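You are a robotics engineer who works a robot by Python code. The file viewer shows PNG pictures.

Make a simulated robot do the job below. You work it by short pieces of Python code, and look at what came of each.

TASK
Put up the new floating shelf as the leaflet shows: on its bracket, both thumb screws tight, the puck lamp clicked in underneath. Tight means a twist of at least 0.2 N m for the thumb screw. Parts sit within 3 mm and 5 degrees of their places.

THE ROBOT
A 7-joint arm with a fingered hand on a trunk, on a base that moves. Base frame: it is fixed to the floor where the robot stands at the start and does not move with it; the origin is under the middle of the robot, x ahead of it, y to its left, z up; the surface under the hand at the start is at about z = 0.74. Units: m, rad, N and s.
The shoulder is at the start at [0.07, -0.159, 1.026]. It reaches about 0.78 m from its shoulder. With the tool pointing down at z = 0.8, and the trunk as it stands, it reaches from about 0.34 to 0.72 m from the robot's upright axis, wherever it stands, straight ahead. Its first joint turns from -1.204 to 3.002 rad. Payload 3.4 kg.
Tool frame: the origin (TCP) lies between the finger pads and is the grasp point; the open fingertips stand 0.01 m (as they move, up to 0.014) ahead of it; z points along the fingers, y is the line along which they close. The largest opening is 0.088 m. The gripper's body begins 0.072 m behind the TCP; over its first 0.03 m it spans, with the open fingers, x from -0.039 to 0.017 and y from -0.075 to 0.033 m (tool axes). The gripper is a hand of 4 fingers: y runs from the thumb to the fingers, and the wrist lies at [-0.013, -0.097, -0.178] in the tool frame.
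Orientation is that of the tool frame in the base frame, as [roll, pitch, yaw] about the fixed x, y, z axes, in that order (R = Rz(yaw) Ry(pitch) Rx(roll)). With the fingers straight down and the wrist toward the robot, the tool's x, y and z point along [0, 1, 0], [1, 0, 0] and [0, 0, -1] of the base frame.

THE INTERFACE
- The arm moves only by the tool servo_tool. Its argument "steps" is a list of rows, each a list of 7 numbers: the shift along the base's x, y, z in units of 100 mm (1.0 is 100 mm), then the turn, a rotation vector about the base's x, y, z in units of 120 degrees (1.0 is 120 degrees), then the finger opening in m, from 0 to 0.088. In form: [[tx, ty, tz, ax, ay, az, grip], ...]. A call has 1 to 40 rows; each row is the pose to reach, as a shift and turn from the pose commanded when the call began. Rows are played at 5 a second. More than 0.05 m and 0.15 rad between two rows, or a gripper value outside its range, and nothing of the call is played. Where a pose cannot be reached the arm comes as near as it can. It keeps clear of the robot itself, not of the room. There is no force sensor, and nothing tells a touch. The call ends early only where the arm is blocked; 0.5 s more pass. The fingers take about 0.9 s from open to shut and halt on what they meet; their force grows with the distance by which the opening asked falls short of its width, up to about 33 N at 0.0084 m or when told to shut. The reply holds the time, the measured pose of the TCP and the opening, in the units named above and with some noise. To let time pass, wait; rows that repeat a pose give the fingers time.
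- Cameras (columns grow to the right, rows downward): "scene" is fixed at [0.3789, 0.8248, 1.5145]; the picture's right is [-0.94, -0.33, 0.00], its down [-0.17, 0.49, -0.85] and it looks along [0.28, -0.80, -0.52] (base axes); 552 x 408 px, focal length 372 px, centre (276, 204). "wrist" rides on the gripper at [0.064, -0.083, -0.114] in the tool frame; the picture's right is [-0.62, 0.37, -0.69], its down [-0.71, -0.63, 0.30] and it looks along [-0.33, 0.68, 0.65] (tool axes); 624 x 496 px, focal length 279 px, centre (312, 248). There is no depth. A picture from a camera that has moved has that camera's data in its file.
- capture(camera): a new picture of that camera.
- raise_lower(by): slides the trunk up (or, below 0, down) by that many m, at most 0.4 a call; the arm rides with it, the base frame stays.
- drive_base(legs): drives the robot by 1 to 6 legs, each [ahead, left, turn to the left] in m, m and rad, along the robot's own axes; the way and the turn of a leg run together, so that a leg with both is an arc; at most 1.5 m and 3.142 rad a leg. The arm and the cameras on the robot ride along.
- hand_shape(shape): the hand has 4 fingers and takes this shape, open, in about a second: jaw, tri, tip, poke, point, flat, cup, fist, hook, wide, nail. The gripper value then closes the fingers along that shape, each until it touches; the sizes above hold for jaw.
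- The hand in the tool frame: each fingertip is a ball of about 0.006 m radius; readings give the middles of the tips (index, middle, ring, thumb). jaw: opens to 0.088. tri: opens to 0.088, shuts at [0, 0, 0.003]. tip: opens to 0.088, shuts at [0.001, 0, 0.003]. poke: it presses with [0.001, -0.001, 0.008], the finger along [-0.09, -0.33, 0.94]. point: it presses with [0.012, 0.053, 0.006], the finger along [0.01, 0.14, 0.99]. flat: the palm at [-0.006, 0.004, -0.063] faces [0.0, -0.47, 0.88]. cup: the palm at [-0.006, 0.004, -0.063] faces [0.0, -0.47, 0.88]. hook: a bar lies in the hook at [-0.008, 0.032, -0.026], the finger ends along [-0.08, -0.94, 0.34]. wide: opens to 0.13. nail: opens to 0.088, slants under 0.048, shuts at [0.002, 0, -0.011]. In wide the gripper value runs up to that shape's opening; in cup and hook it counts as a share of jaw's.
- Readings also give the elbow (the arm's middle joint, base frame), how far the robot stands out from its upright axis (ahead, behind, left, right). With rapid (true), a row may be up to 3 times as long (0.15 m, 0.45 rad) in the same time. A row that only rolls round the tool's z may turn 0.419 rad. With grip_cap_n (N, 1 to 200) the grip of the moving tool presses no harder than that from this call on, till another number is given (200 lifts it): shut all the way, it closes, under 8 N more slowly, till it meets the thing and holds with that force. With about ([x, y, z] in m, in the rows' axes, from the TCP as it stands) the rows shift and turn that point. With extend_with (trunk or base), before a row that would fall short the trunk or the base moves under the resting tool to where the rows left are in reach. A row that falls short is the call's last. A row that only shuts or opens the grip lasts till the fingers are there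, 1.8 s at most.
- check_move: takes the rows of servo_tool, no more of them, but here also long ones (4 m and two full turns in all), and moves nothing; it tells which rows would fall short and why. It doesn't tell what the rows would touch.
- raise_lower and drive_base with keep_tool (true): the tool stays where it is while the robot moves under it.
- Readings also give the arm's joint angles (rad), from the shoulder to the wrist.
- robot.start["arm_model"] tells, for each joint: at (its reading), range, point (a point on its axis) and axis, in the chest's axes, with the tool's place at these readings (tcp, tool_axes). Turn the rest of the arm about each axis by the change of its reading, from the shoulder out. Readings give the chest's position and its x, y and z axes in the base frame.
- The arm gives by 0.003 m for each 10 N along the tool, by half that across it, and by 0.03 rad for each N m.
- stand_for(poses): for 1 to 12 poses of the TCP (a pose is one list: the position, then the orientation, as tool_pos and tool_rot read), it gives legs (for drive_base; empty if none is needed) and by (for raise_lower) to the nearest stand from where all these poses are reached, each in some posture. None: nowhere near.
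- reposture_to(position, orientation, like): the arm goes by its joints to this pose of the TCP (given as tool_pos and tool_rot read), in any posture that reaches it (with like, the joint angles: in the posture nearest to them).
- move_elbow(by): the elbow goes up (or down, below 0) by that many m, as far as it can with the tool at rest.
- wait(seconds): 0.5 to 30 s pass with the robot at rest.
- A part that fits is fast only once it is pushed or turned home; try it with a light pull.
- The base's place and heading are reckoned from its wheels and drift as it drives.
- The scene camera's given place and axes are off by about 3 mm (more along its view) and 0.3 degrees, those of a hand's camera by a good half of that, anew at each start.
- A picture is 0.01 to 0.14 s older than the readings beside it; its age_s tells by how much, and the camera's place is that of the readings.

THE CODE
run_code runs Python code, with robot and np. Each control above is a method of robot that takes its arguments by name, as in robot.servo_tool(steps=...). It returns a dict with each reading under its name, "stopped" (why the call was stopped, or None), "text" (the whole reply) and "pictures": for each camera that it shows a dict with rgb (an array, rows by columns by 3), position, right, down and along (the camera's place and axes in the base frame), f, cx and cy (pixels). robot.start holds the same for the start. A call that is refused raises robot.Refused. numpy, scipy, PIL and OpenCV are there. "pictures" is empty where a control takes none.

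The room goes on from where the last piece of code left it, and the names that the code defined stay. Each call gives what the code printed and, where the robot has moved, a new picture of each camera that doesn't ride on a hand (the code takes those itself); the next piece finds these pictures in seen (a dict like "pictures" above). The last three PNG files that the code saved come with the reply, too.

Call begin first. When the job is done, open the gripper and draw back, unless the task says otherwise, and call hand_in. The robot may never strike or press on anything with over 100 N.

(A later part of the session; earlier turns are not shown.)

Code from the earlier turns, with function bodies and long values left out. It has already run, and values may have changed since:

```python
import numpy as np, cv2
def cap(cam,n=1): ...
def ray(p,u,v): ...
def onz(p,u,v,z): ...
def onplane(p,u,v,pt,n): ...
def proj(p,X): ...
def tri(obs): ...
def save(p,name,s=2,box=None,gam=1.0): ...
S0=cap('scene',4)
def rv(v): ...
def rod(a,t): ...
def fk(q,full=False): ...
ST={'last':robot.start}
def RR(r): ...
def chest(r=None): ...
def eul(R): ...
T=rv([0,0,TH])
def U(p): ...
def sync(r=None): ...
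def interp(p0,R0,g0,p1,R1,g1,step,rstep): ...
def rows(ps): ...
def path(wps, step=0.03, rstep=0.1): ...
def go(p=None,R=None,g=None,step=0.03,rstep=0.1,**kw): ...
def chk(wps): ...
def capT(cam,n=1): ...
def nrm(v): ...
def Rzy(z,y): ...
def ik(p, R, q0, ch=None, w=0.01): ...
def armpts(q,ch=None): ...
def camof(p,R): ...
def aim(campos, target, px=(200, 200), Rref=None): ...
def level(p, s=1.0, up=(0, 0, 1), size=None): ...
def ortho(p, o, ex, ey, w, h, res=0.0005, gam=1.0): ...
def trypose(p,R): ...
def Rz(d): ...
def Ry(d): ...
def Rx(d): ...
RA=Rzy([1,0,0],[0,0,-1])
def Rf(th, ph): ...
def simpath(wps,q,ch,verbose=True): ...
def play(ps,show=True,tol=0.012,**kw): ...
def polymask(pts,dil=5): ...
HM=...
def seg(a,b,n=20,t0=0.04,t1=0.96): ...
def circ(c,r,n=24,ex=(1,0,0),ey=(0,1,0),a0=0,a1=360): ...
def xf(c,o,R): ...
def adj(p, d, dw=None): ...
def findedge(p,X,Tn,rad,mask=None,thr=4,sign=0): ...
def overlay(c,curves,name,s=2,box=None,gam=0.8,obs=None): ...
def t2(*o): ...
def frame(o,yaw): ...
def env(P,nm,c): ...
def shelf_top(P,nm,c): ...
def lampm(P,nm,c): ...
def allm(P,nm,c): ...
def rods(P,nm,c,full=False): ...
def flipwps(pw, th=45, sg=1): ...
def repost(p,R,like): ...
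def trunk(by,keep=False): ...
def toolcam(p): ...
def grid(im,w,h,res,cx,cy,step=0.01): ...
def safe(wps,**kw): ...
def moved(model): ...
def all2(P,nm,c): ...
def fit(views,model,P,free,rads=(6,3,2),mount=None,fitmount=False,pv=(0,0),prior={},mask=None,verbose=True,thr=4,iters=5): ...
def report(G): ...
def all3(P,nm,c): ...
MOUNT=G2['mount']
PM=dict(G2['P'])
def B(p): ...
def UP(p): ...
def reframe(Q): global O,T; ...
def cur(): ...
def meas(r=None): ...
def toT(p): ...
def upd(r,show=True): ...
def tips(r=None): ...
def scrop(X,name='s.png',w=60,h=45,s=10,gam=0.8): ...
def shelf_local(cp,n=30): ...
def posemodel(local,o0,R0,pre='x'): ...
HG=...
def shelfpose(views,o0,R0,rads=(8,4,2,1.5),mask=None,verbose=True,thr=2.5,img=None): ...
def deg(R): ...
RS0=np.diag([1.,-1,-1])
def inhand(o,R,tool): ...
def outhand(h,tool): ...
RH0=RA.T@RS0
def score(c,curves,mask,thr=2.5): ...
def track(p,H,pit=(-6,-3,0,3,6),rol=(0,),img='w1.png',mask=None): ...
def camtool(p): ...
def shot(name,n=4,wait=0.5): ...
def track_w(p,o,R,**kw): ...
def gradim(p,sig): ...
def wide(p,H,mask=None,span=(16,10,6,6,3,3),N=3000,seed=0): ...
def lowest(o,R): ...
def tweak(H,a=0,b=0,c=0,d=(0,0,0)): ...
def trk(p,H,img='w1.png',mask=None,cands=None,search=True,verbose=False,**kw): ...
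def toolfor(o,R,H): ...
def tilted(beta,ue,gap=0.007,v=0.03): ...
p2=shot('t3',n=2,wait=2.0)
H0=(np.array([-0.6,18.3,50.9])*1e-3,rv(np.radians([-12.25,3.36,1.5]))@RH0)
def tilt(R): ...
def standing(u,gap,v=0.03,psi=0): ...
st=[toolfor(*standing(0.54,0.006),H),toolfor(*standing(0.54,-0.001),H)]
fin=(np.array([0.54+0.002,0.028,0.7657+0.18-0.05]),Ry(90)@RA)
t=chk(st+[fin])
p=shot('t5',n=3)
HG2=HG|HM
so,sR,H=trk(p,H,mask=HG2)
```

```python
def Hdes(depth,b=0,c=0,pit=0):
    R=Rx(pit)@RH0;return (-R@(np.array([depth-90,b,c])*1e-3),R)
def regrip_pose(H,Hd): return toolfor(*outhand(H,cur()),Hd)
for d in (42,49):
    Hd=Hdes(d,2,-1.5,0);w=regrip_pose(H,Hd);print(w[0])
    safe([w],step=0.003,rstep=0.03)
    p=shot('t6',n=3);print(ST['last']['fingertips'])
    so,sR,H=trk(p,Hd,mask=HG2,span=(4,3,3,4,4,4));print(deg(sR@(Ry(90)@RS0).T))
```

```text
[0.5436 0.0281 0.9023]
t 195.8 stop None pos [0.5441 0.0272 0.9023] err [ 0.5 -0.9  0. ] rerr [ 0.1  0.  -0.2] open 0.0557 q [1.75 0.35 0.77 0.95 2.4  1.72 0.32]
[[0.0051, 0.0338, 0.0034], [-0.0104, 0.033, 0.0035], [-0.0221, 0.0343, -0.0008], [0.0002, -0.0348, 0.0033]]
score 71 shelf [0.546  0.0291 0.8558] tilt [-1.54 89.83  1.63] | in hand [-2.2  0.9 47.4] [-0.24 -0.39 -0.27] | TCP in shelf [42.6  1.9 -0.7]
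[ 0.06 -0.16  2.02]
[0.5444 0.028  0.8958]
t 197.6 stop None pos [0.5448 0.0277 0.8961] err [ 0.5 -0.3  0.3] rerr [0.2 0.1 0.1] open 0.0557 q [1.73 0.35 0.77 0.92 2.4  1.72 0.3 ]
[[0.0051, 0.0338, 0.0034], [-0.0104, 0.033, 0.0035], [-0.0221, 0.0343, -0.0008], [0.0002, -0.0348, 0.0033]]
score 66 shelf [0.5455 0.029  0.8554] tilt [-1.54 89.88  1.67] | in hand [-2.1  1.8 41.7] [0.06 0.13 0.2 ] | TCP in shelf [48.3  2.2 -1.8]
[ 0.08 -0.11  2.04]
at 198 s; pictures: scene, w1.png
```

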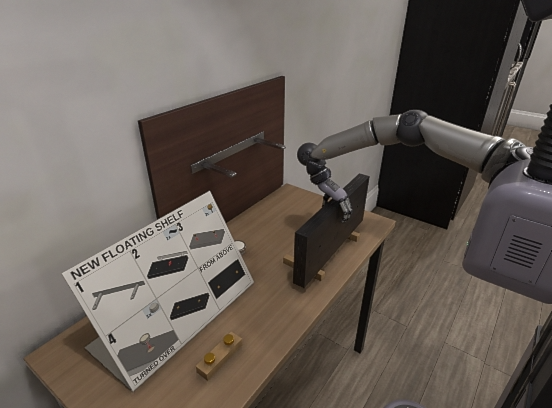

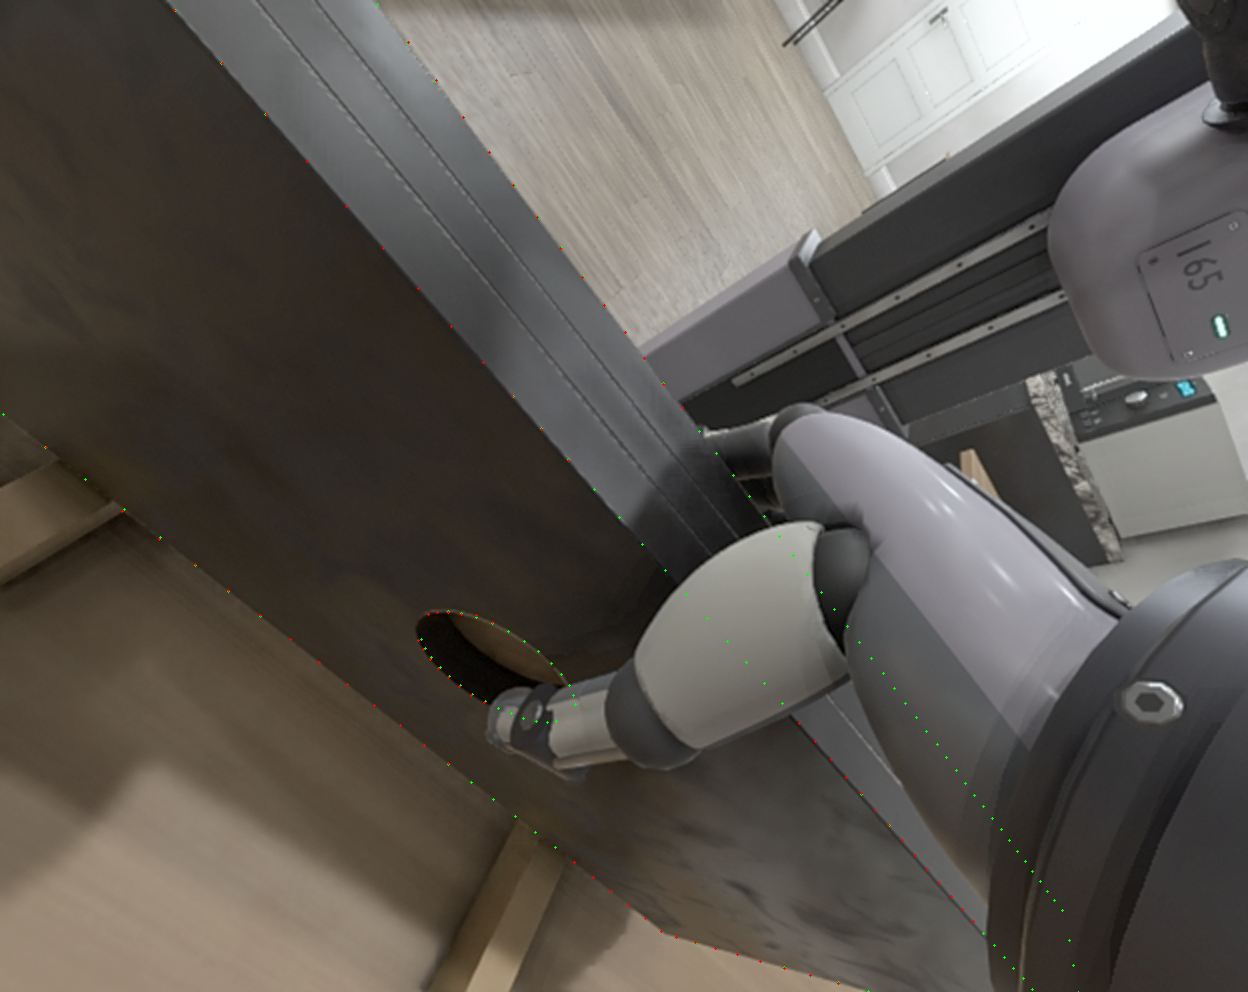

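```python
safe([regrip_pose(H,Hdes(49.5,2,-2,0))],step=0.003,rstep=0.03)
play(path([(None,None,0.042)]));play(path([(None,None,0.0)]))
p=shot('t7',n=3);upd(ST['last']);print(ST['last']['fingertips'])
so,sR,H=trk(p,H,span=(4,3,3,4,4,4));print(deg(sR@(Ry(90)@RS0).T))
play(path([(cur()[0]+[0,0,0.012],)],step=0.006))
p=shot('t8',n=3,wait=1.0);upd(ST['last']);print(ST['last']['fingertips'])
so,sR,H=trk(p,H,span=(4,3,3,4,4,4));print(deg(sR@(Ry(90)@RS0).T),lowest(so,sR))
```

```text
t 198.7 stop None pos [0.5455 0.0285 0.8953] err [1.  0.3 0.6] rerr [0.3 0.1 0.3] open 0.0557 q [1.73 0.34 0.77 0.92 2.4  1.72 0.3 ]
t 199.9 stop None pos [0.546  0.0282 0.8955] err [1.5 0.  0.8] rerr [0.3 0.1 0.3] open 0.0419 q [1.73 0.34 0.77 0.92 2.4  1.72 0.3 ]
t 201.2 stop None pos [0.5454 0.0286 0.8955] err [0.8 0.4 0.8] rerr [0.3 0.1 0.4] open 0.0263 q [1.73 0.34 0.77 0.92 2.4  1.72 0.3 ]
t 201.7 stop None pos [0.5454 0.0286 0.8955] err [0.8 0.4 0.8] rerr [0.3 0.1 0.3] open 0.0262 q [1.73 0.34 0.77 0.92 2.4  1.72 0.3 ]
[[0.0066, 0.0228, 0.0033], [-0.0092, 0.0227, 0.0044], [-0.0231, 0.0229, -0.0002], [-0.0006, -0.0205, 0.0035]]
score 66 shelf [0.5438 0.0296 0.8552] tilt [ 126.29    2.24 -126.29] | in hand [-1.4  1.5 41.1] [-0.    0.09  0.26] | TCP in shelf [48.9  1.5 -1.5]
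[0.04 0.   2.  ]
t 203.4 stop None pos [0.5466 0.0277 0.9076] err [ 2.1 -0.5  0.9] rerr [0.3 0.1 0.3] open 0.0243 q [1.76 0.35 0.78 0.94 2.4  1.74 0.31]
t 204.4 stop None pos [0.5465 0.0275 0.9079] err [ 1.9 -0.7  1.2] rerr [0.3 0.1 0.3] open 0.0244 q [1.76 0.35 0.78 0.95 2.4  1.74 0.31]
[[0.0044, 0.0231, 0.0038], [-0.0093, 0.0226, 0.0032], [-0.0231, 0.0221, 0.0007], [0.0016, -0.0205, 0.0028]]
score 67 shelf [0.5471 0.0284 0.8653] tilt [ 0.39 89.83 -0.49] | in hand [-1.4  1.2 42.4] [0.1  0.27 2.76] | TCP in shelf [47.6  1.6 -1.3]
[-0.06 -0.17 -0.56] [[0.5304 0.2384 0.775 ]
 [0.5684 0.2381 0.7752]]
at 204 s; pictures: scene, w1.png
```

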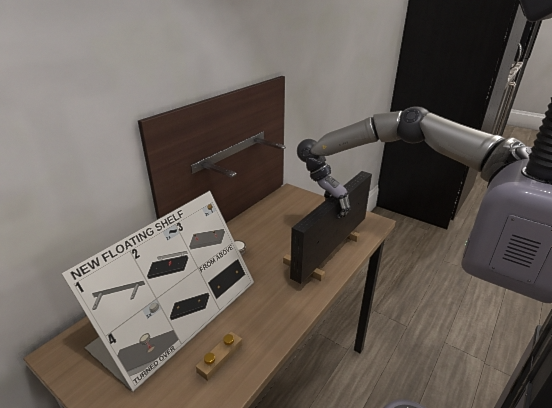

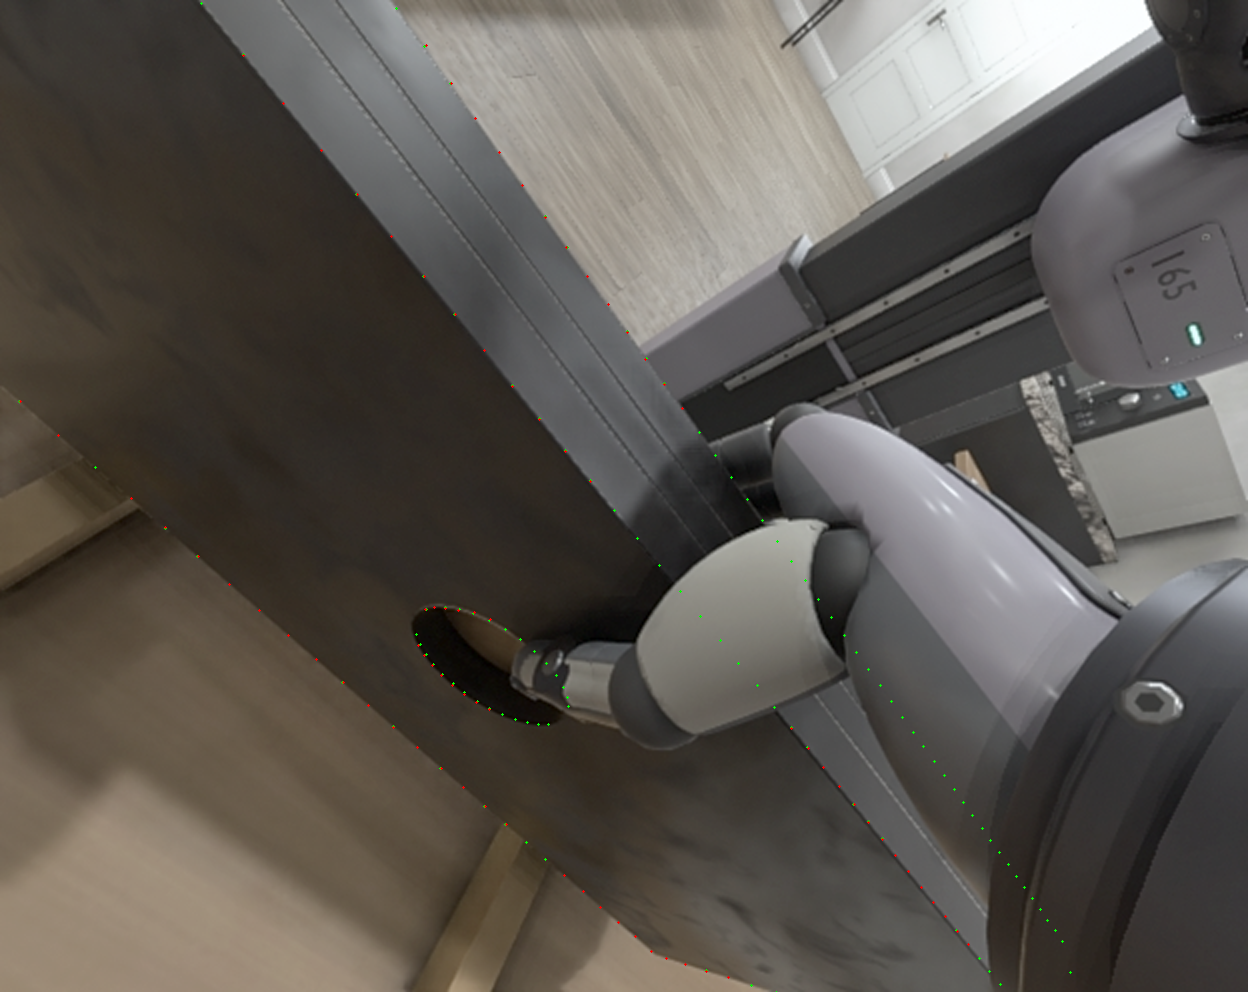

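```python
st=[toolfor(*standing(0.547+0.03*a/180,0.014,0.03,a),H) for a in range(15,181,15)]
t=chk(st[:6]);print(t);assert t.startswith('every')
play(path(st[:6],step=0.02,rstep=0.09))
p=shot('y1',n=2);upd(ST['last'])
so,sR,H=trk(p,H,span=(6,6,4,4,3,3));print(lowest(so,sR))
```

```text
every row is in reach
fingertips at the last pose, as now bent (base frame): [[0.545, -0.16, 0.908], [0.532, -0.156, 0.908], [0.519, -0.152, 0.912], [0.552, -0.116, 0.909]]
t 208.7 stop None pos [0.5643 0.0306 0.9114] err [ 0.8 -0.7 -0.7] rerr [-0.1  0.2  0.1] open 0.0253 q [ 2.02  0.33  0.66  1.54  1.69  1.41 -0.62]
t 209.2 stop None pos [0.5643 0.0304 0.9113] err [ 0.7 -0.9 -0.8] rerr [-0.1  0.2  0.1] open 0.0252 q [ 2.02  0.33  0.66  1.54  1.69  1.41 -0.62]
score 76 shelf [0.5624 0.0284 0.869 ] tilt [-69.92  68.89  70.93] | in hand [-3.1  1.2 43.1] [ 0.29 -0.13  1.27] | TCP in shelf [46.9  3.  -1.5]
[[0.7719 0.0152 0.7766]
 [0.7709 0.0532 0.7768]]
at 209 s; pictures: scene, w1.png
```

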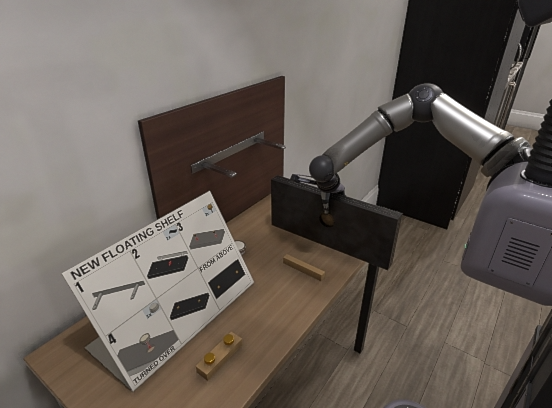

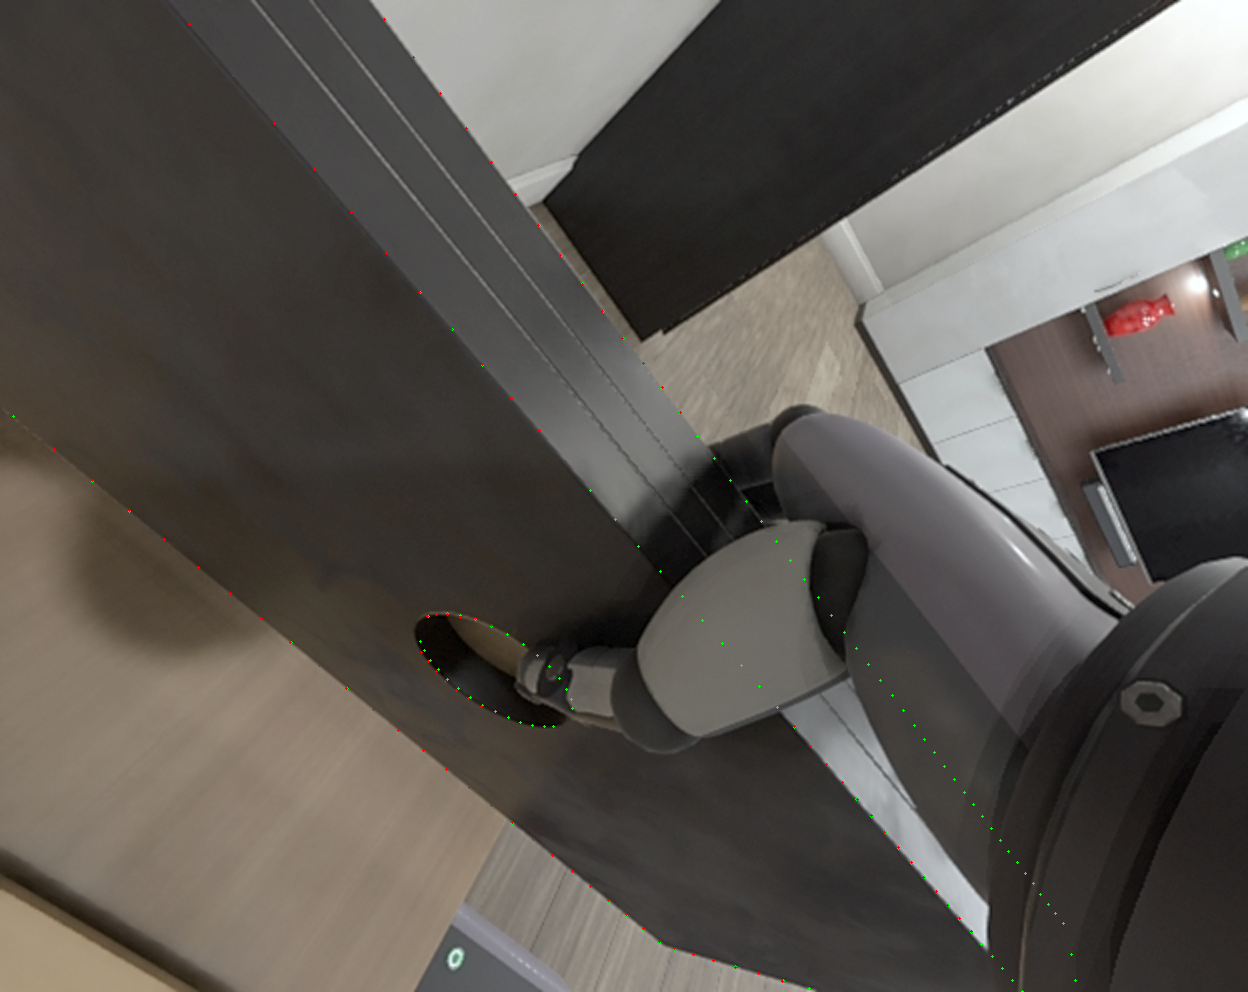

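```python
st=[toolfor(*standing(0.547+0.03*a/180,0.014,0.03,a),H) for a in range(105,181,15)]
t=chk(st);print(t);assert t.startswith('every')
play(path(st,step=0.02,rstep=0.09))
p=shot('y2',n=2);upd(ST['last'])
so,sR,H=trk(p,H,span=(6,6,4,4,3,3));print(lowest(so,sR),sR)
def level_pose(beta,o): return np.array(o,float),Ry(beta)
up=[toolfor(*level_pose(b,o),H) for b,o in((90,[0.58,0.03,0.90]),(70,[0.60,0.035,0.93]),(50,[0.62,0.04,0.96]),(30,[0.65,0.045,0.99]),(12,[0.67,0.05,1.005]),(-5,[0.68,0.05,1.02]))]
print(chk(up))
simpath([cur()]+up,np.array(ST['last']['joint angles']),(UP(chest()[0]),T.T@chest()[1]))
```

```text
every row is in reach
fingertips at the last pose, as now bent (base frame): [[0.581, -0.14, 0.91], [0.577, -0.154, 0.91], [0.574, -0.167, 0.913], [0.537, -0.133, 0.91]]
t 213.5 stop None pos [0.5775 0.0316 0.9122] err [ 2.  -1.4 -0.6] rerr [ 0.2 -0.1 -0. ] open 0.0247 q [ 2.26  0.66  0.41  1.93  0.96  0.52 -1.54]
t 214.0 stop None pos [0.5774 0.0317 0.9121] err [ 1.9 -1.3 -0.7] rerr [ 0.2 -0.1 -0. ] open 0.0246 q [ 2.26  0.66  0.41  1.93  0.96  0.52 -1.54]
score 63 shelf [0.5763 0.0301 0.8726] tilt [ 0.63 89.08 -1.37] | in hand [-1.7 -0.8 40.6] [-0.52 -0.82  2.58] | TCP in shelf [49.3  1.2  1.1]
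[[0.5635 0.2397 0.7807]
 [0.6014 0.2389 0.7813]] [[ 0.0159  0.0224  0.9996]
 [-0.0084  0.9997 -0.0223]
 [-0.9998 -0.008   0.0161]]
every row is in reach
fingertips at the last pose, as now bent (base frame): [[0.627, -0.135, 1.04], [0.624, -0.148, 1.04], [0.617, -0.161, 1.041], [0.629, -0.141, 0.996]]
[0.58 0.03 0.94] [ 2.36  0.63  0.37  1.92  1.17  0.47 -1.72] 0.0 el [ 0.3  -0.12  1.3 ] wr [0.49 0.01 1.12]
[0.59 0.04 0.97] [ 2.26  0.92  0.56  2.12  0.44  0.77 -1.34] 0.0001 el [ 0.27 -0.17  1.26] wr [0.44 0.02 1.1 ]
[0.59 0.04 0.99] [ 2.09  1.01  0.64  2.21 -0.12  1.02 -1.09] 0.0 el [ 0.27 -0.19  1.22] wr [0.41 0.02 1.07]
[0.62 0.05 1.01] [ 1.9   0.94  0.68  2.11 -0.55  1.28 -0.89] 0.0 el [ 0.29 -0.17  1.2 ] wr [0.41 0.03 1.02]
[0.63 0.05 1.01] [ 1.7   0.8   0.7   1.9  -0.82  1.56 -0.75] 0.0 el [ 0.33 -0.15  1.16] wr [0.44 0.03 0.96]
[0.64 0.05 1.02] [ 1.54  0.66  0.73  1.62 -0.98  1.8  -0.65] 0.0 el [ 0.35 -0.12  1.13] wr [0.47 0.03 0.91]
at 214 s; pictures: scene, w1.png
```

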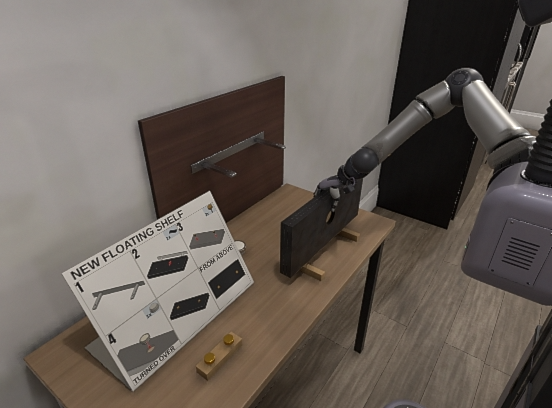

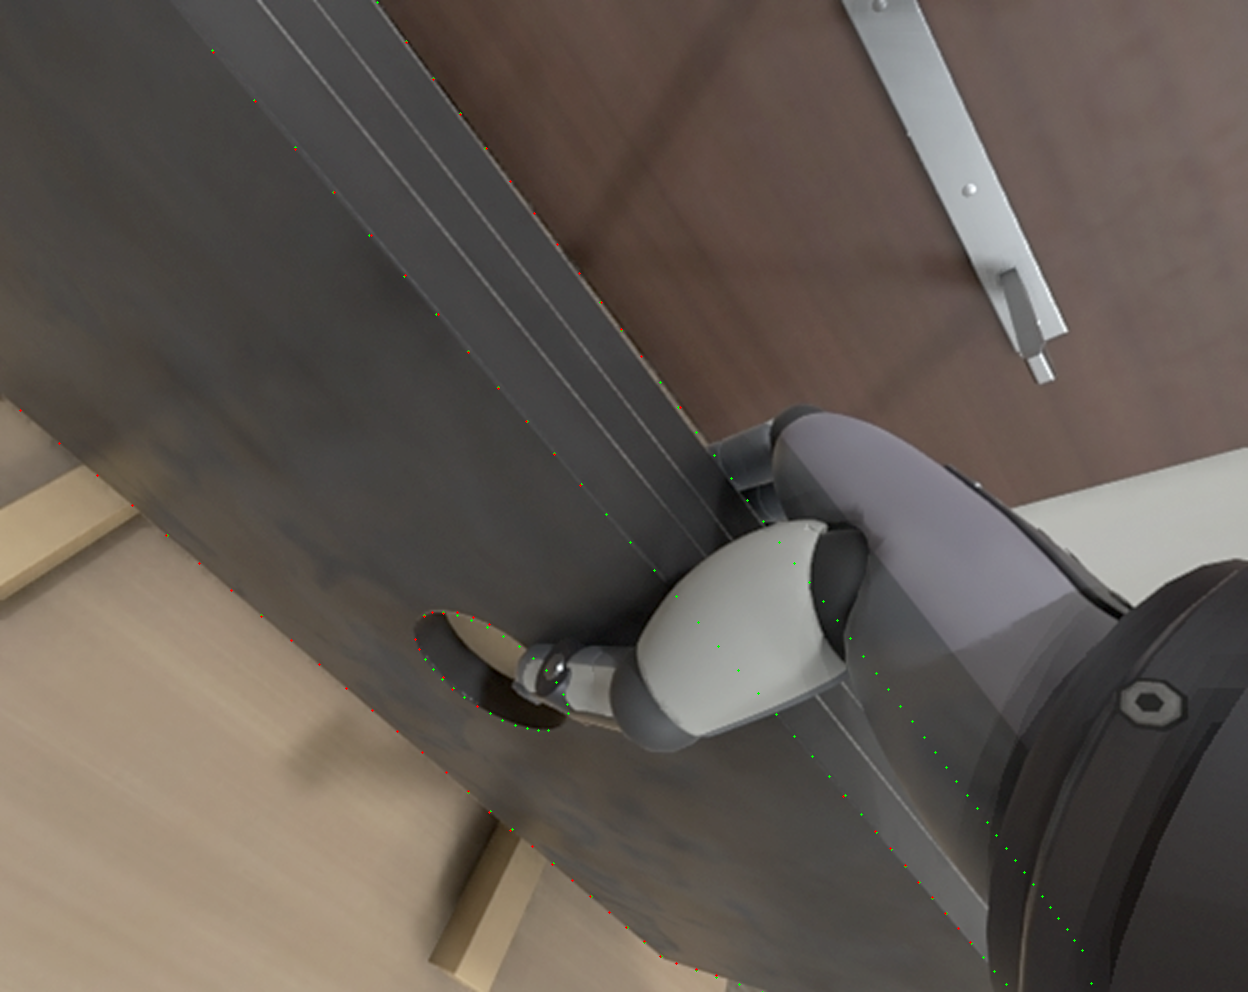

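```python
H=(np.array([-2.5,1.2,43.1])*1e-3,rv(np.radians([0.2,-0.2,1.8]))@RH0)
def edgepose(beta,ue,ze,v=0.035):
    R=Ry(beta);return np.array([ue,v,ze])-R@[0.09,0,-0.019],R
st=[toolfor(*edgepose(b,u,z),H) for b,u,z in((75,0.595,0.782),(60,0.62,0.785),(45,0.645,0.79))]
t=chk(st);print(t);assert t.startswith('every')
play(path(st,step=0.02,rstep=0.07))
p=shot('y3',n=2);upd(ST['last'])
so,sR,H=trk(p,H,span=(10,6,4,4,3,3));print(lowest(so,sR))
```

```text
every row is in reach
fingertips at the last pose, as now bent (base frame): [[0.566, -0.131, 0.91], [0.562, -0.145, 0.911], [0.557, -0.158, 0.913], [0.535, -0.127, 0.879]]
t 217.0 stop None pos [0.5639 0.0353 0.8965] err [ 0.5 -2.  -0. ] rerr [0.3 0.6 0.1] open 0.0241 q [ 1.67  0.93  0.64  2.1  -0.54  1.28 -0.85]
t 217.5 stop None pos [0.5638 0.0354 0.8965] err [ 0.5 -1.9 -0. ] rerr [ 0.1  0.5 -0. ] open 0.0241 q [ 1.67  0.93  0.64  2.1  -0.54  1.28 -0.85]
score 65 shelf [0.5927 0.0308 0.8606] tilt [-1.86 51.18 -1.18] | in hand [-4.8 -5.6 44.7] [ 5.94 -1.96  0.55] | TCP in shelf [44.9  3.3  0.9]
[[ 0.6352  0.2375  0.7709]
 [ 0.6334 -0.1822  0.7863]]
at 217 s; pictures: scene, w1.png
```

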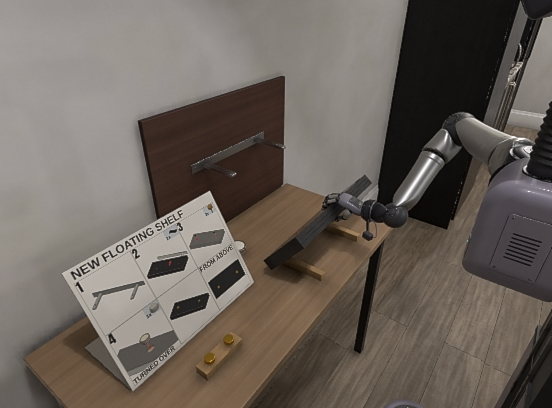

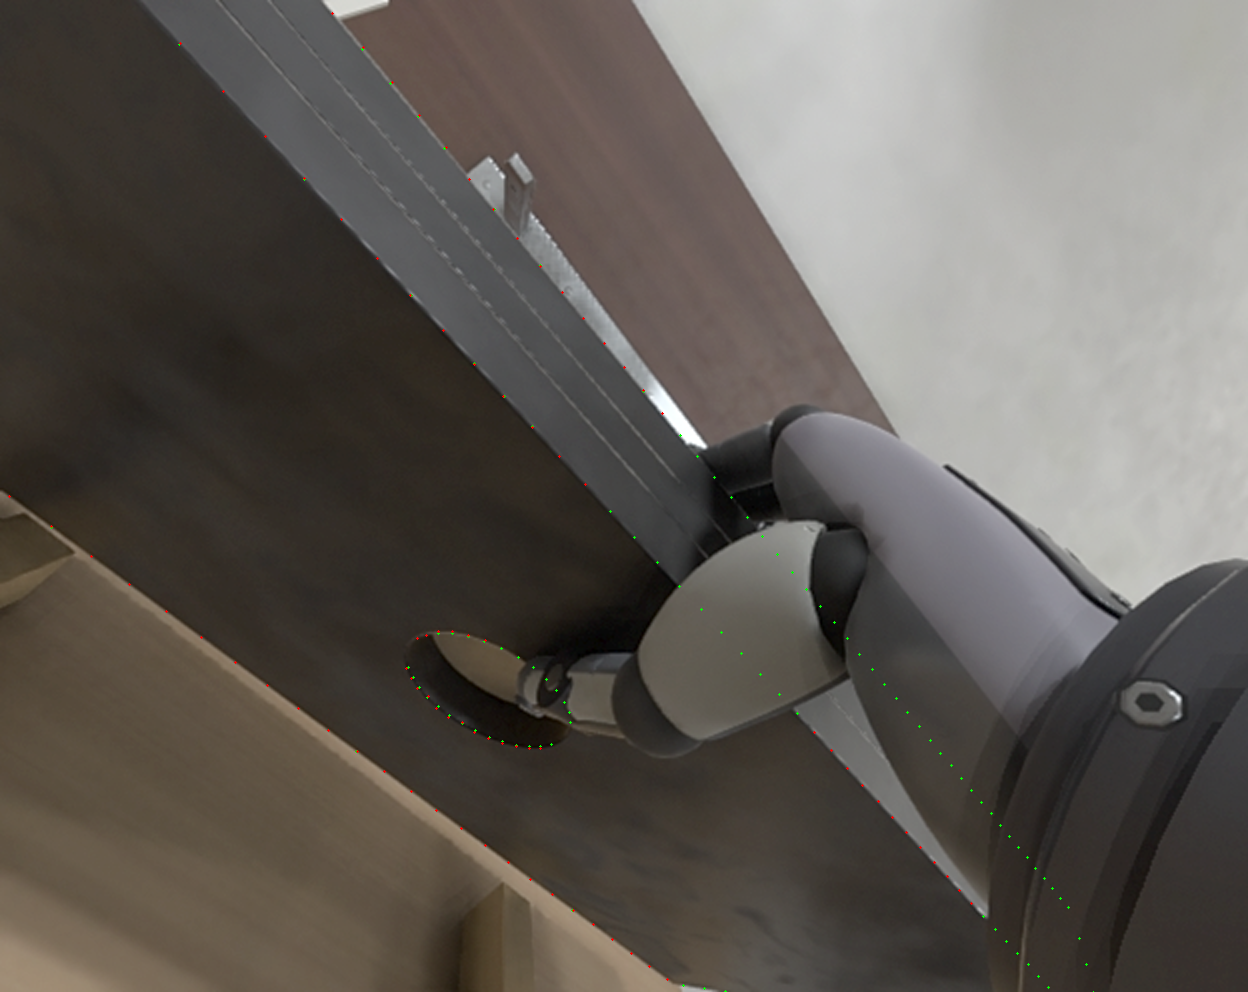

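```python
st=[toolfor(np.array(o),Ry(b),H) for b,o in((45,[0.60,0.035,0.885]),(25,[0.635,0.04,0.93]),(10,[0.66,0.04,0.96]),(-2,[0.67,0.04,0.975]))]
t=chk(st);print(t);assert t.startswith('every')
play(path(st,step=0.02,rstep=0.07))
p=shot('y4',n=3);upd(ST['last'])
so,sR,H=trk(p,H,span=(8,6,4,4,3,3),verbose=True);print(lowest(so,sR));print(ST['last']['fingertips'])
```

```text
every row is in reach
fingertips at the last pose, as now bent (base frame): [[0.61, -0.139, 0.995], [0.607, -0.151, 0.995], [0.6, -0.165, 0.996], [0.614, -0.146, 0.951]]
t 221.5 stop None pos [0.6263 0.0437 0.9733] err [ 1.4  0.5 -1.1] rerr [0.1 0.3 0. ] open 0.024 q [ 1.32  0.62  0.81  1.44 -1.08  1.87 -0.56]
t 222.0 stop None pos [0.6262 0.0437 0.9735] err [ 1.3  0.4 -0.9] rerr [0.1 0.2 0.1] open 0.024 q [ 1.33  0.62  0.81  1.44 -1.08  1.87 -0.56]
n 78 med 0.108 in<.7 0.82 xu=0.0(0.1) xv=-0.0(0.1) xz=0.0(0.1) xa=0.0(0.7) xb=0.1(0.6) xc=0.0(0.7)
g FP:24/-0.0 FT:15/0.1 BP:20/-0.1 kN:7/0.5 kF:12/0.9
score 62 shelf [0.6728 0.0402 0.9663] tilt [ 1.97  3.97 -0.78] | in hand [ -5.3 -12.1  45.3] [11.63 -2.95  2.49] | TCP in shelf [42.9  3.2  2.5]
[[ 0.7582 -0.1701  0.934 ]
 [ 0.5786 -0.1679  0.9465]]
[[0.0051, 0.0189, 0.0024], [-0.0106, 0.0193, 0.0029], [-0.0236, 0.0186, -0.0006], [-0.0003, -0.0259, 0.0029]]
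at 222 s; pictures: scene, w1.png
```

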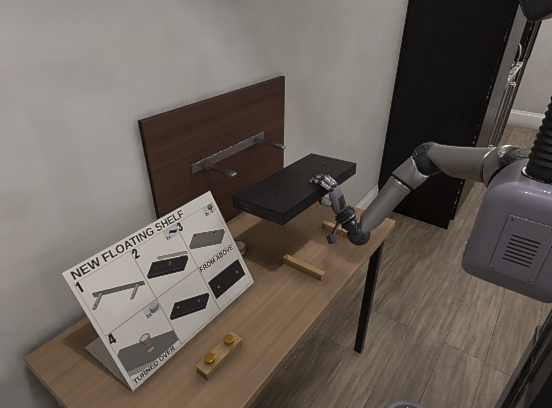

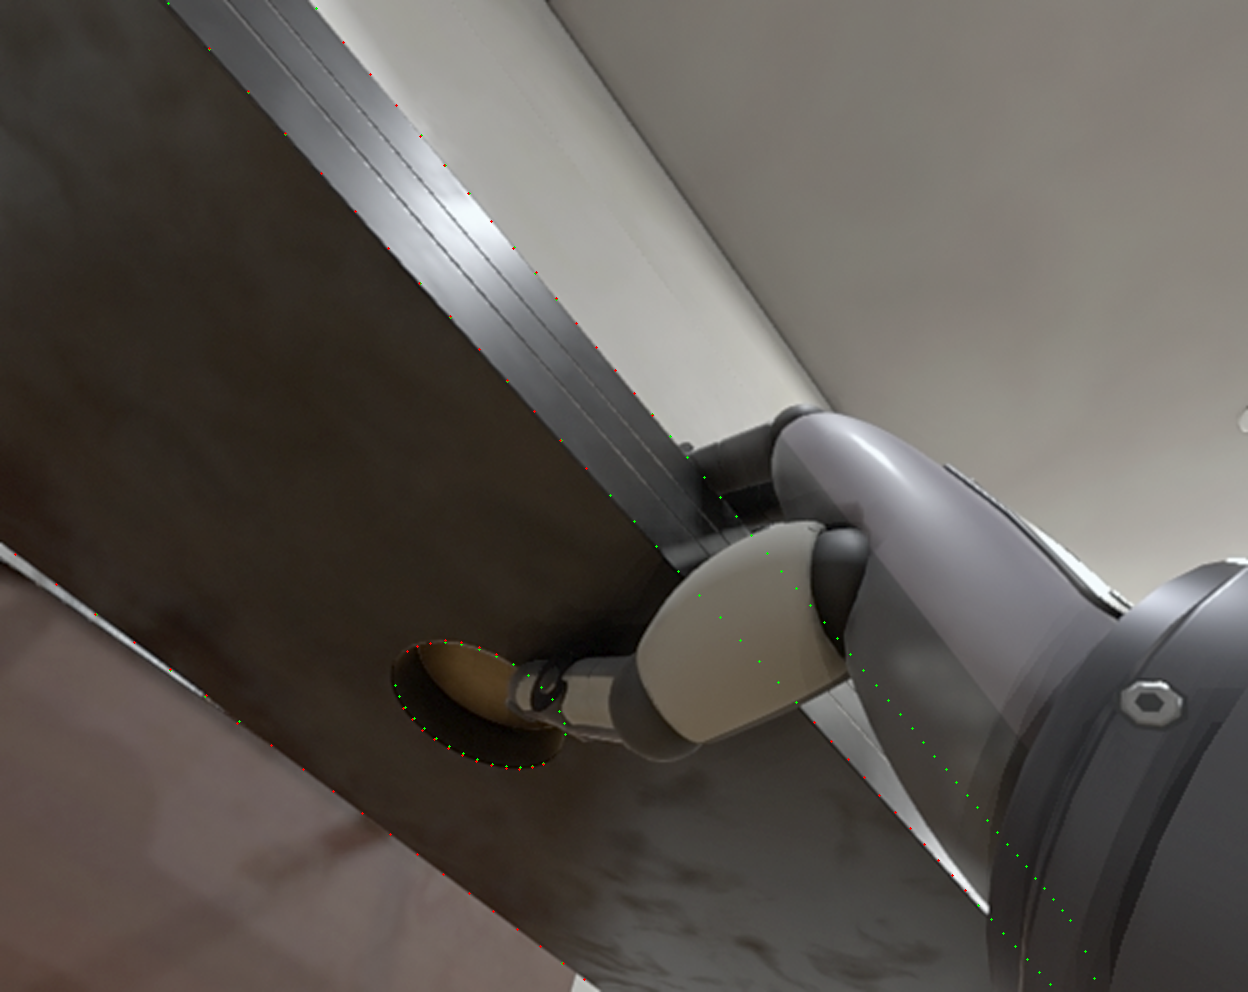

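```python
trunk(-0.19,True)
p=shot('y5',n=3,wait=0.5)
so,sR,H=trk(p,H,search=False,verbose=True);print(ST['last']['fingertips'])
print(chk([toolfor(np.array([u,0.05,1.0107]),np.eye(3),H) for u in(0.70,0.78,0.855,0.865)]))
```

```text
t 225.9 stop None pos [0.6259 0.0425 0.9746] err [ 1.1 -0.8  0.2] rerr [0.1 0.3 0.1] open 0.0239 q [ 1.83  0.92  0.83  1.94 -1.    1.58 -0.78]
chest [0.0405 0.1921 0.9792]
n 78 med 0.129 in<.7 0.82 xu=0.0(0.1) xv=-0.0(0.1) xz=0.0(0.1) xa=-0.0(0.7) xb=0.1(0.6) xc=0.0(0.7)
g FP:23/-0.0 FT:16/0.1 BP:19/-0.1 kN:7/0.7 kF:13/0.8
score 62 shelf [0.6732 0.0392 0.9678] tilt [ 2.49  4.4  -1.17] | in hand [ -5.3 -12.8  45.2] [12.01 -3.32  3.06] | TCP in shelf [42.9  3.   2.8]
[[0.0051, 0.0189, 0.0024], [-0.0099, 0.0178, 0.0035], [-0.0236, 0.0186, -0.0006], [0.0006, -0.0262, 0.0029]]
every row is in reach
fingertips at the last pose, as now bent (base frame): [[0.797, -0.182, 1.032], [0.794, -0.196, 1.032], [0.787, -0.209, 1.033], [0.805, -0.191, 0.987]]
at 226 s; pictures: scene, w1.png
```

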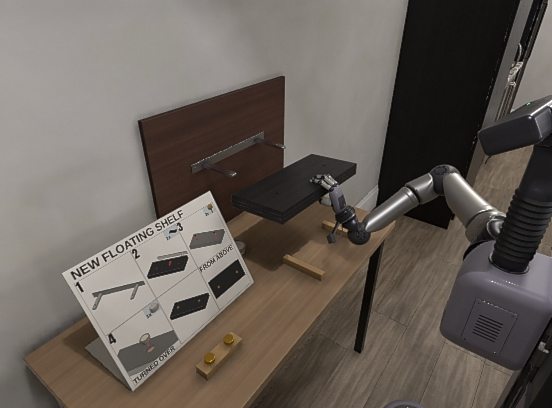

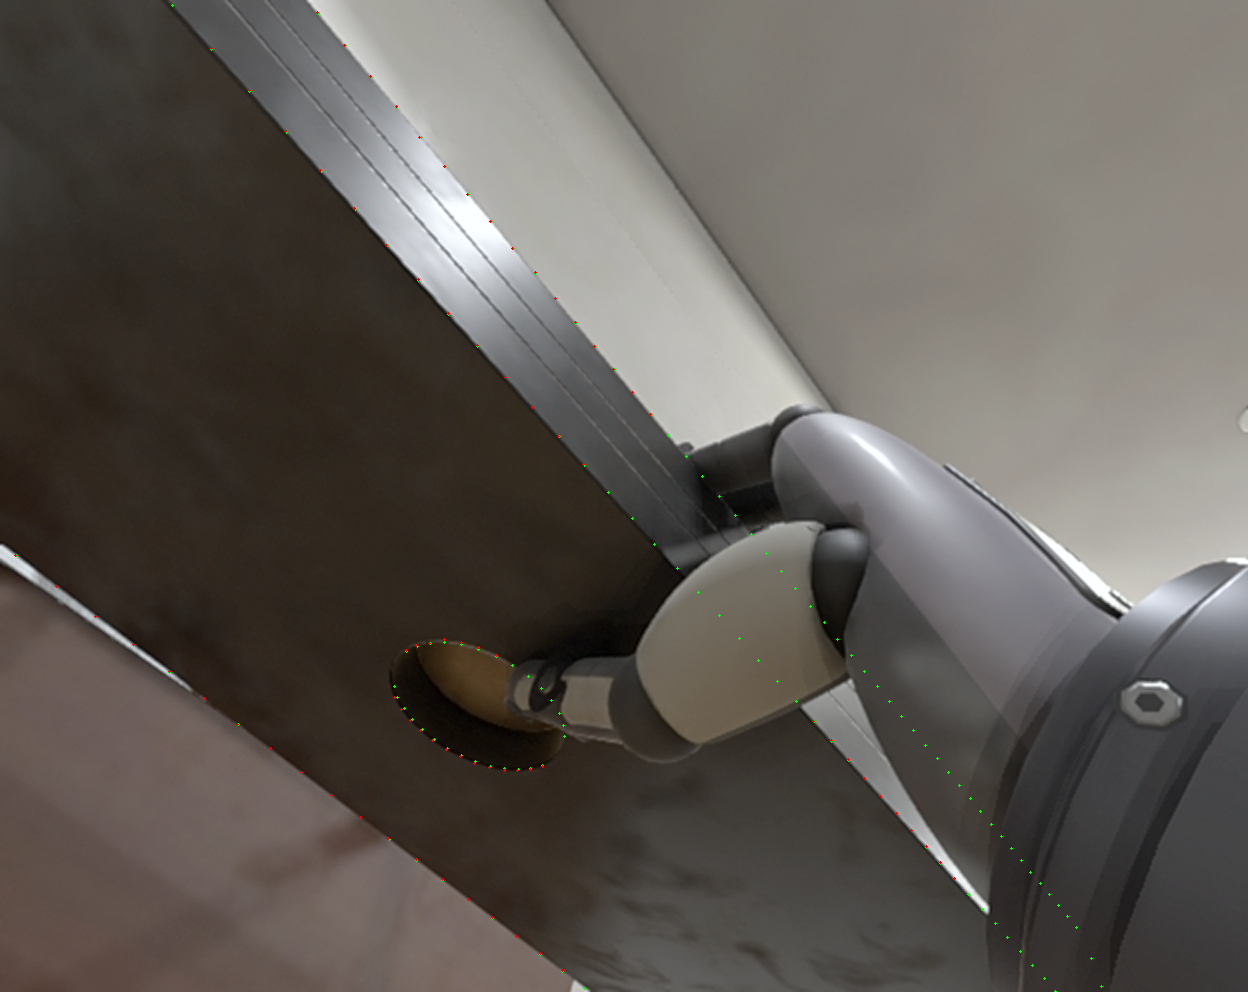

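```python
st=[toolfor(np.array(o),np.eye(3),H) for o in([0.68,0.045,1.0],[0.705,0.05,1.0107])]
safe(st,step=0.015,rstep=0.04)
p=shot('i1',n=6,wait=0.5);S1=capT('scene',6)
so,sR,H=trk(p,H,search=False,verbose=True)
def shelfmask(c,o,R,dil=4):
    pts=np.array([[a*.09,b,d*.019] for a in(-1,1) for b in np.linspace(-.21,.21,15) for d in(-1,1)])@R.T+o
    pts=pts[(pts-c['position'])@c['along']>0.02];uv=np.clip(proj(c,pts),-3000,3000)
    m=np.zeros(c['rgb'].shape[:2],np.uint8);cv2.fillConvexPoly(m,cv2.convexHull(uv.astype(np.int32)),1)
    return cv2.dilate(m,np.ones((2*dil+1,2*dil+1),np.uint8))>0
def room(P,nm,c): return {**env(P,nm,c),**rods(P,nm,c)}
def register(p,mask,rads=(4,2.5,1.5),img=None,pv=(1.0,1.5),model=room):
    q=dict(p);q['mask']=mask
    G=fit({'g':q},model,PM,[],rads=rads,pv=pv);report(G);print('DW',np.round(G['DW'][0],2))
    if img: overlay(G['cams']['g'],model(PM,'g',p),img,gam=0.7,obs=G['obs']['g'])
    return G['cams']['g']
c0=adj(p,MOUNT);c1=register(p,HG|shelfmask(c0,so,sR),img='w2.png')
def retarget(c0,c1,o,R):
    M0=np.array([c0['right'],c0['down'],c0['along']]).T;M1=np.array([c1['right'],c1['down'],c1['along']]).T;D=M1@M0.T
    return c1['position']+D@(o-c0['position']),D@R
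def slots(o,R):
    return [np.round((o+R@[0.09,s*0.13,0]-[0.815,0.05+s*0.13,PM['rz']])*1e3,1) for s in(1,-1)]
o1,R1=retarget(c0,c1,so,sR);print('by readings',slots(so,sR),'by picture',slots(o1,R1),deg(R1))
```

```text
t 228.0 stop None pos [0.6584 0.0538 1.013 ] err [ 0.5  0.8 -0.5] rerr [0.1 0.3 0.1] open 0.0239 q [ 1.88  0.83  0.87  1.78 -0.99  1.5  -0.72]
n 78 med 0.114 in<.7 0.83 xu=0.0(0.1) xv=-0.0(0.1) xz=0.0(0.1) xa=0.0(0.7) xb=0.2(0.6) xc=-0.0(0.6)
g FP:24/0.0 FT:15/0.1 BP:19/-0.1 kN:7/0.5 kF:13/0.9
score 64 shelf [0.7084 0.0514 1.0106] tilt [0.06 0.48 0.43] | in hand [ -4.8 -12.8  45.3] [12.14 -2.92  3.05] | TCP in shelf [42.9  2.9  2.7]
n 44 med 0.309 in<.7 0.61 
g bB:14/-1.3 bT:14/0.2 bR:2/-0.1 rLb:3/-0.3 rRa:4/1.0 rRb:7/-0.1
DW [-0.4  -0.86  0.26  0.78 -0.19  0.08]
by readings [array([-17.6,   2.1,  -0.8]), array([-15.6,   2.1,  -1.1])] by picture [array([-18. ,   1.1,  -0.4]), array([-16. ,   1.1,  -0.9])] [0.11 0.47 0.44]
at 228 s; pictures: scene, w1.png, w2.png
```

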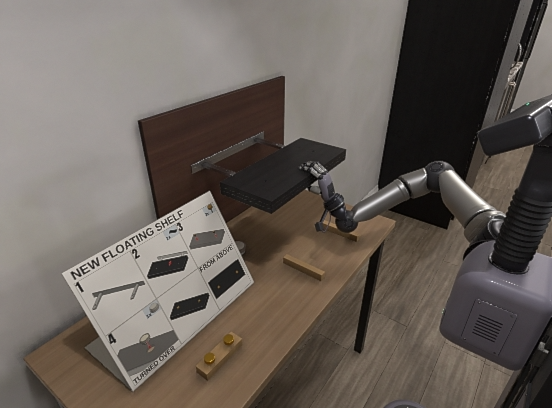

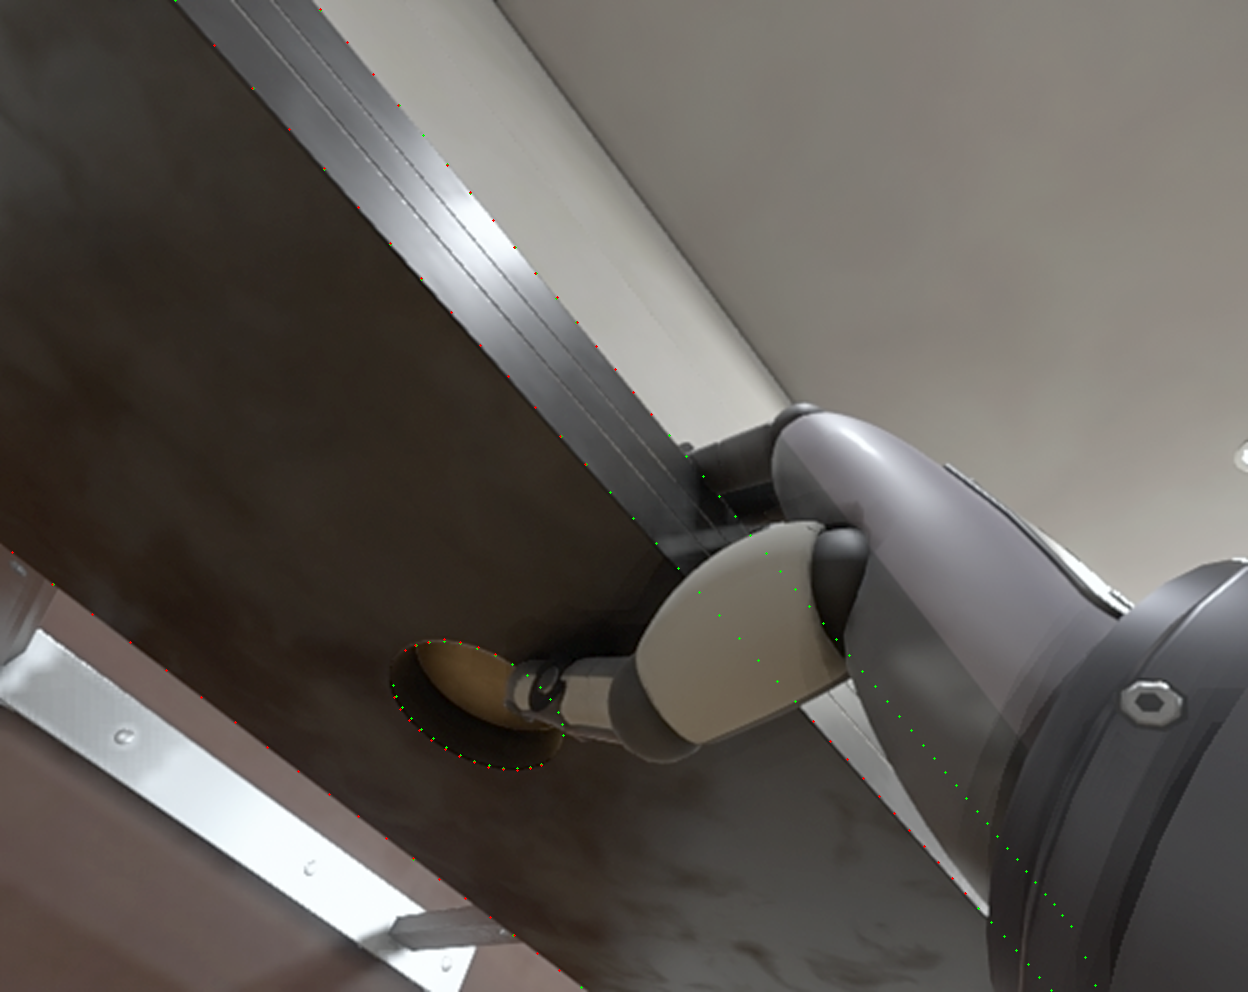

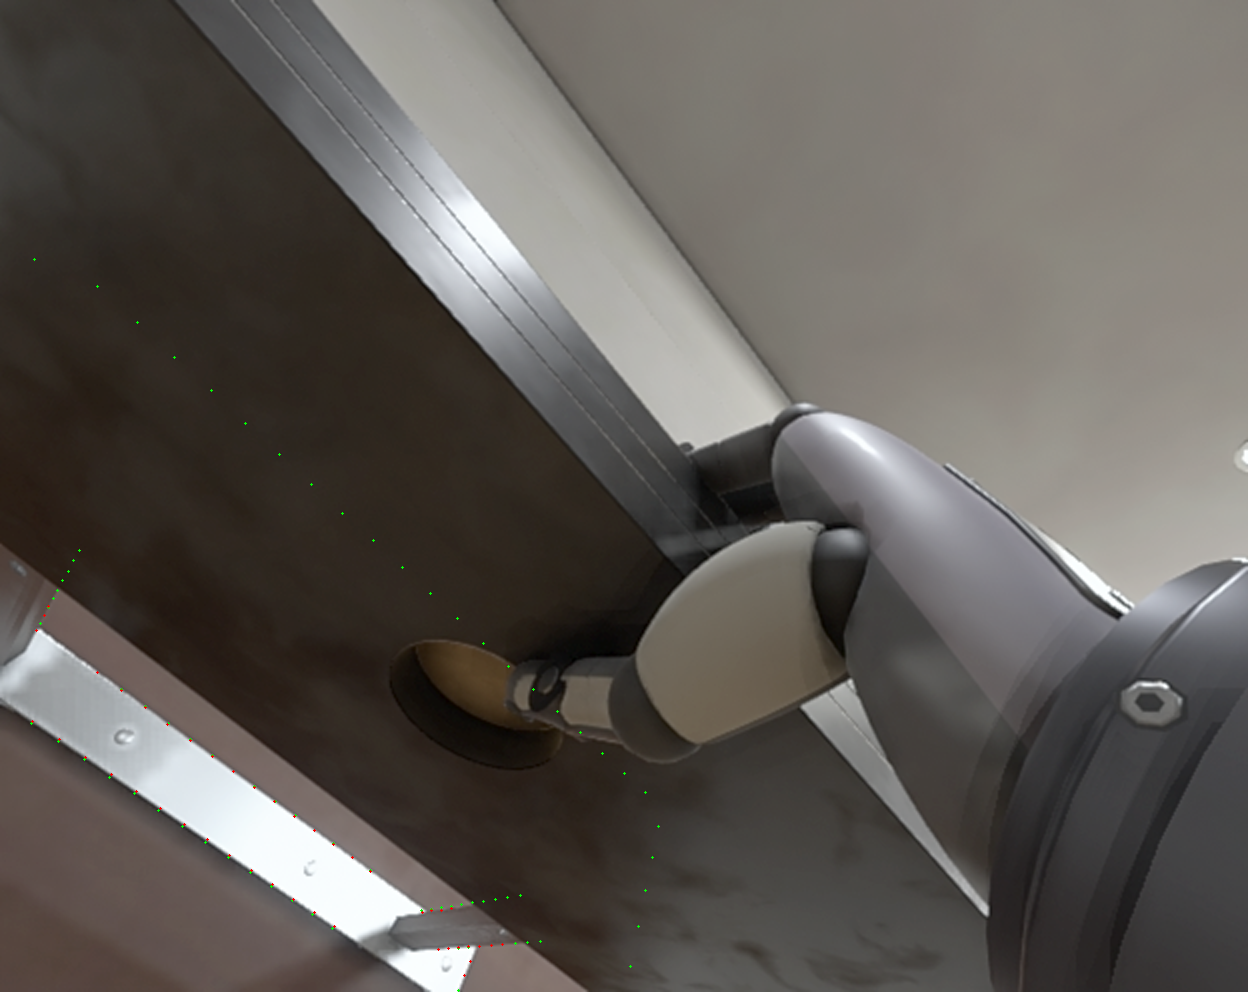

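```python
def scene_model(P,nm,c):
    M={**env(P,nm,c),**rods(P,nm,c),**shelf_top(P,nm,c)}
    o=np.array([.95,.05,0]);M['pL']=xf(seg([P['pth'],P['pl'],1.03],[P['pth'],P['pl'],P['pt']],10),o,np.eye(3))
    M['sLb']=seg([P['su']-.09,P['sv']+.21,P['sz']],[P['su']+.09,P['sv']+.21,P['sz']],10)
    for k in('sLb','kN','kF'): M.pop(k,0)
    return M
S0n=toT(S0);S0n.pop('f32',0)
Gs=fit({'s':S0n},scene_model,PM,[],rads=(4,2.5,1.5),pv=(8,8));report(Gs);print(Gs['DW'])
SC={k:Gs['cams']['s'][k] for k in('position','right','down','along')}
def scene(n=6):
    p=cap('scene',n);p.update(SC);return p
S1.update(SC)
M={k:xf(v,o1,R1) for k,v in shelf_local((SC['position']-o1)@R1,14).items()}
for k,cv in M.items():
    ok,uv,n=findedge(S1,cv[0],cv[1],1.5,None,3)
    if ok.any(): print(k,ok.sum(),np.round(((proj(S1,cv[0][ok])-uv[ok])*n[ok]).sum(1),1))
overlay(S1,{**M,**rods(PM,'s',S1,True)},'s.png',8,(185,115,355,225),0.6)
```

```text
n 167 med 0.132 in<.7 1.0 
s pR:15/-0.1 pTb:20/0.1 bB:14/0.1 bR:3/-0.1 tR:9/-0.0 lR:14/-0.1 rLa:3/0.2 rLb:6/-0.1 rRa:6/0.3 rRb:5/-0.2 sF:24/-0.2 sB:24/0.2 sR:14/0.1 pL:10/0.2
[[-0.2044  5.7608  4.0757 -2.9116  3.1874  2.8859]]
FP 26 [ 0.   0.1  0.1  0.1  0.2  0.2  0.2  0.2  0.5  0.5  0.1  0.1  0.2 -0.2  0.2  0.2  0.3  0.3  0.3  0.3  0.4  0.4  0.4  0.4  0.4  0.3]
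FT 26 [-0.6  0.4  0.4  0.4  0.5  0.5  0.5  0.5  0.6  0.2 -0.4  1.   0.8  0.7  1.   0.8  0.8  0.7  0.8  0.9  0.8  0.9  0.9  0.8  0.9  1. ]
FR 4 [ 0.1 -0.1 -0.1  0. ]
BT 13 [ 0.6  0.3  0.4  0.3  0.8  0.6  1.   0.8 -0.4 -0.1  0.7  0.7  1.6]
BL 4 [-0.6 -0.7 -0.3 -0.2]
RT 14 [0.5 0.5 0.4 0.4 0.4 0.4 0.4 0.4 0.3 0.3 0.3 0.3 0.3 0.3]
LP 14 [ 0.4  0.4  0.4  0.4  0.4  0.3 -0.1 -0.1  0.1  0.   0.  -0.1 -0.2  0.1]
LT 14 [0.5 0.6 0.5 0.3 0.4 0.3 0.2 0.3 0.3 0.  0.  0.3 0.2 0.2]
at 228 s; pictures: s.png
```

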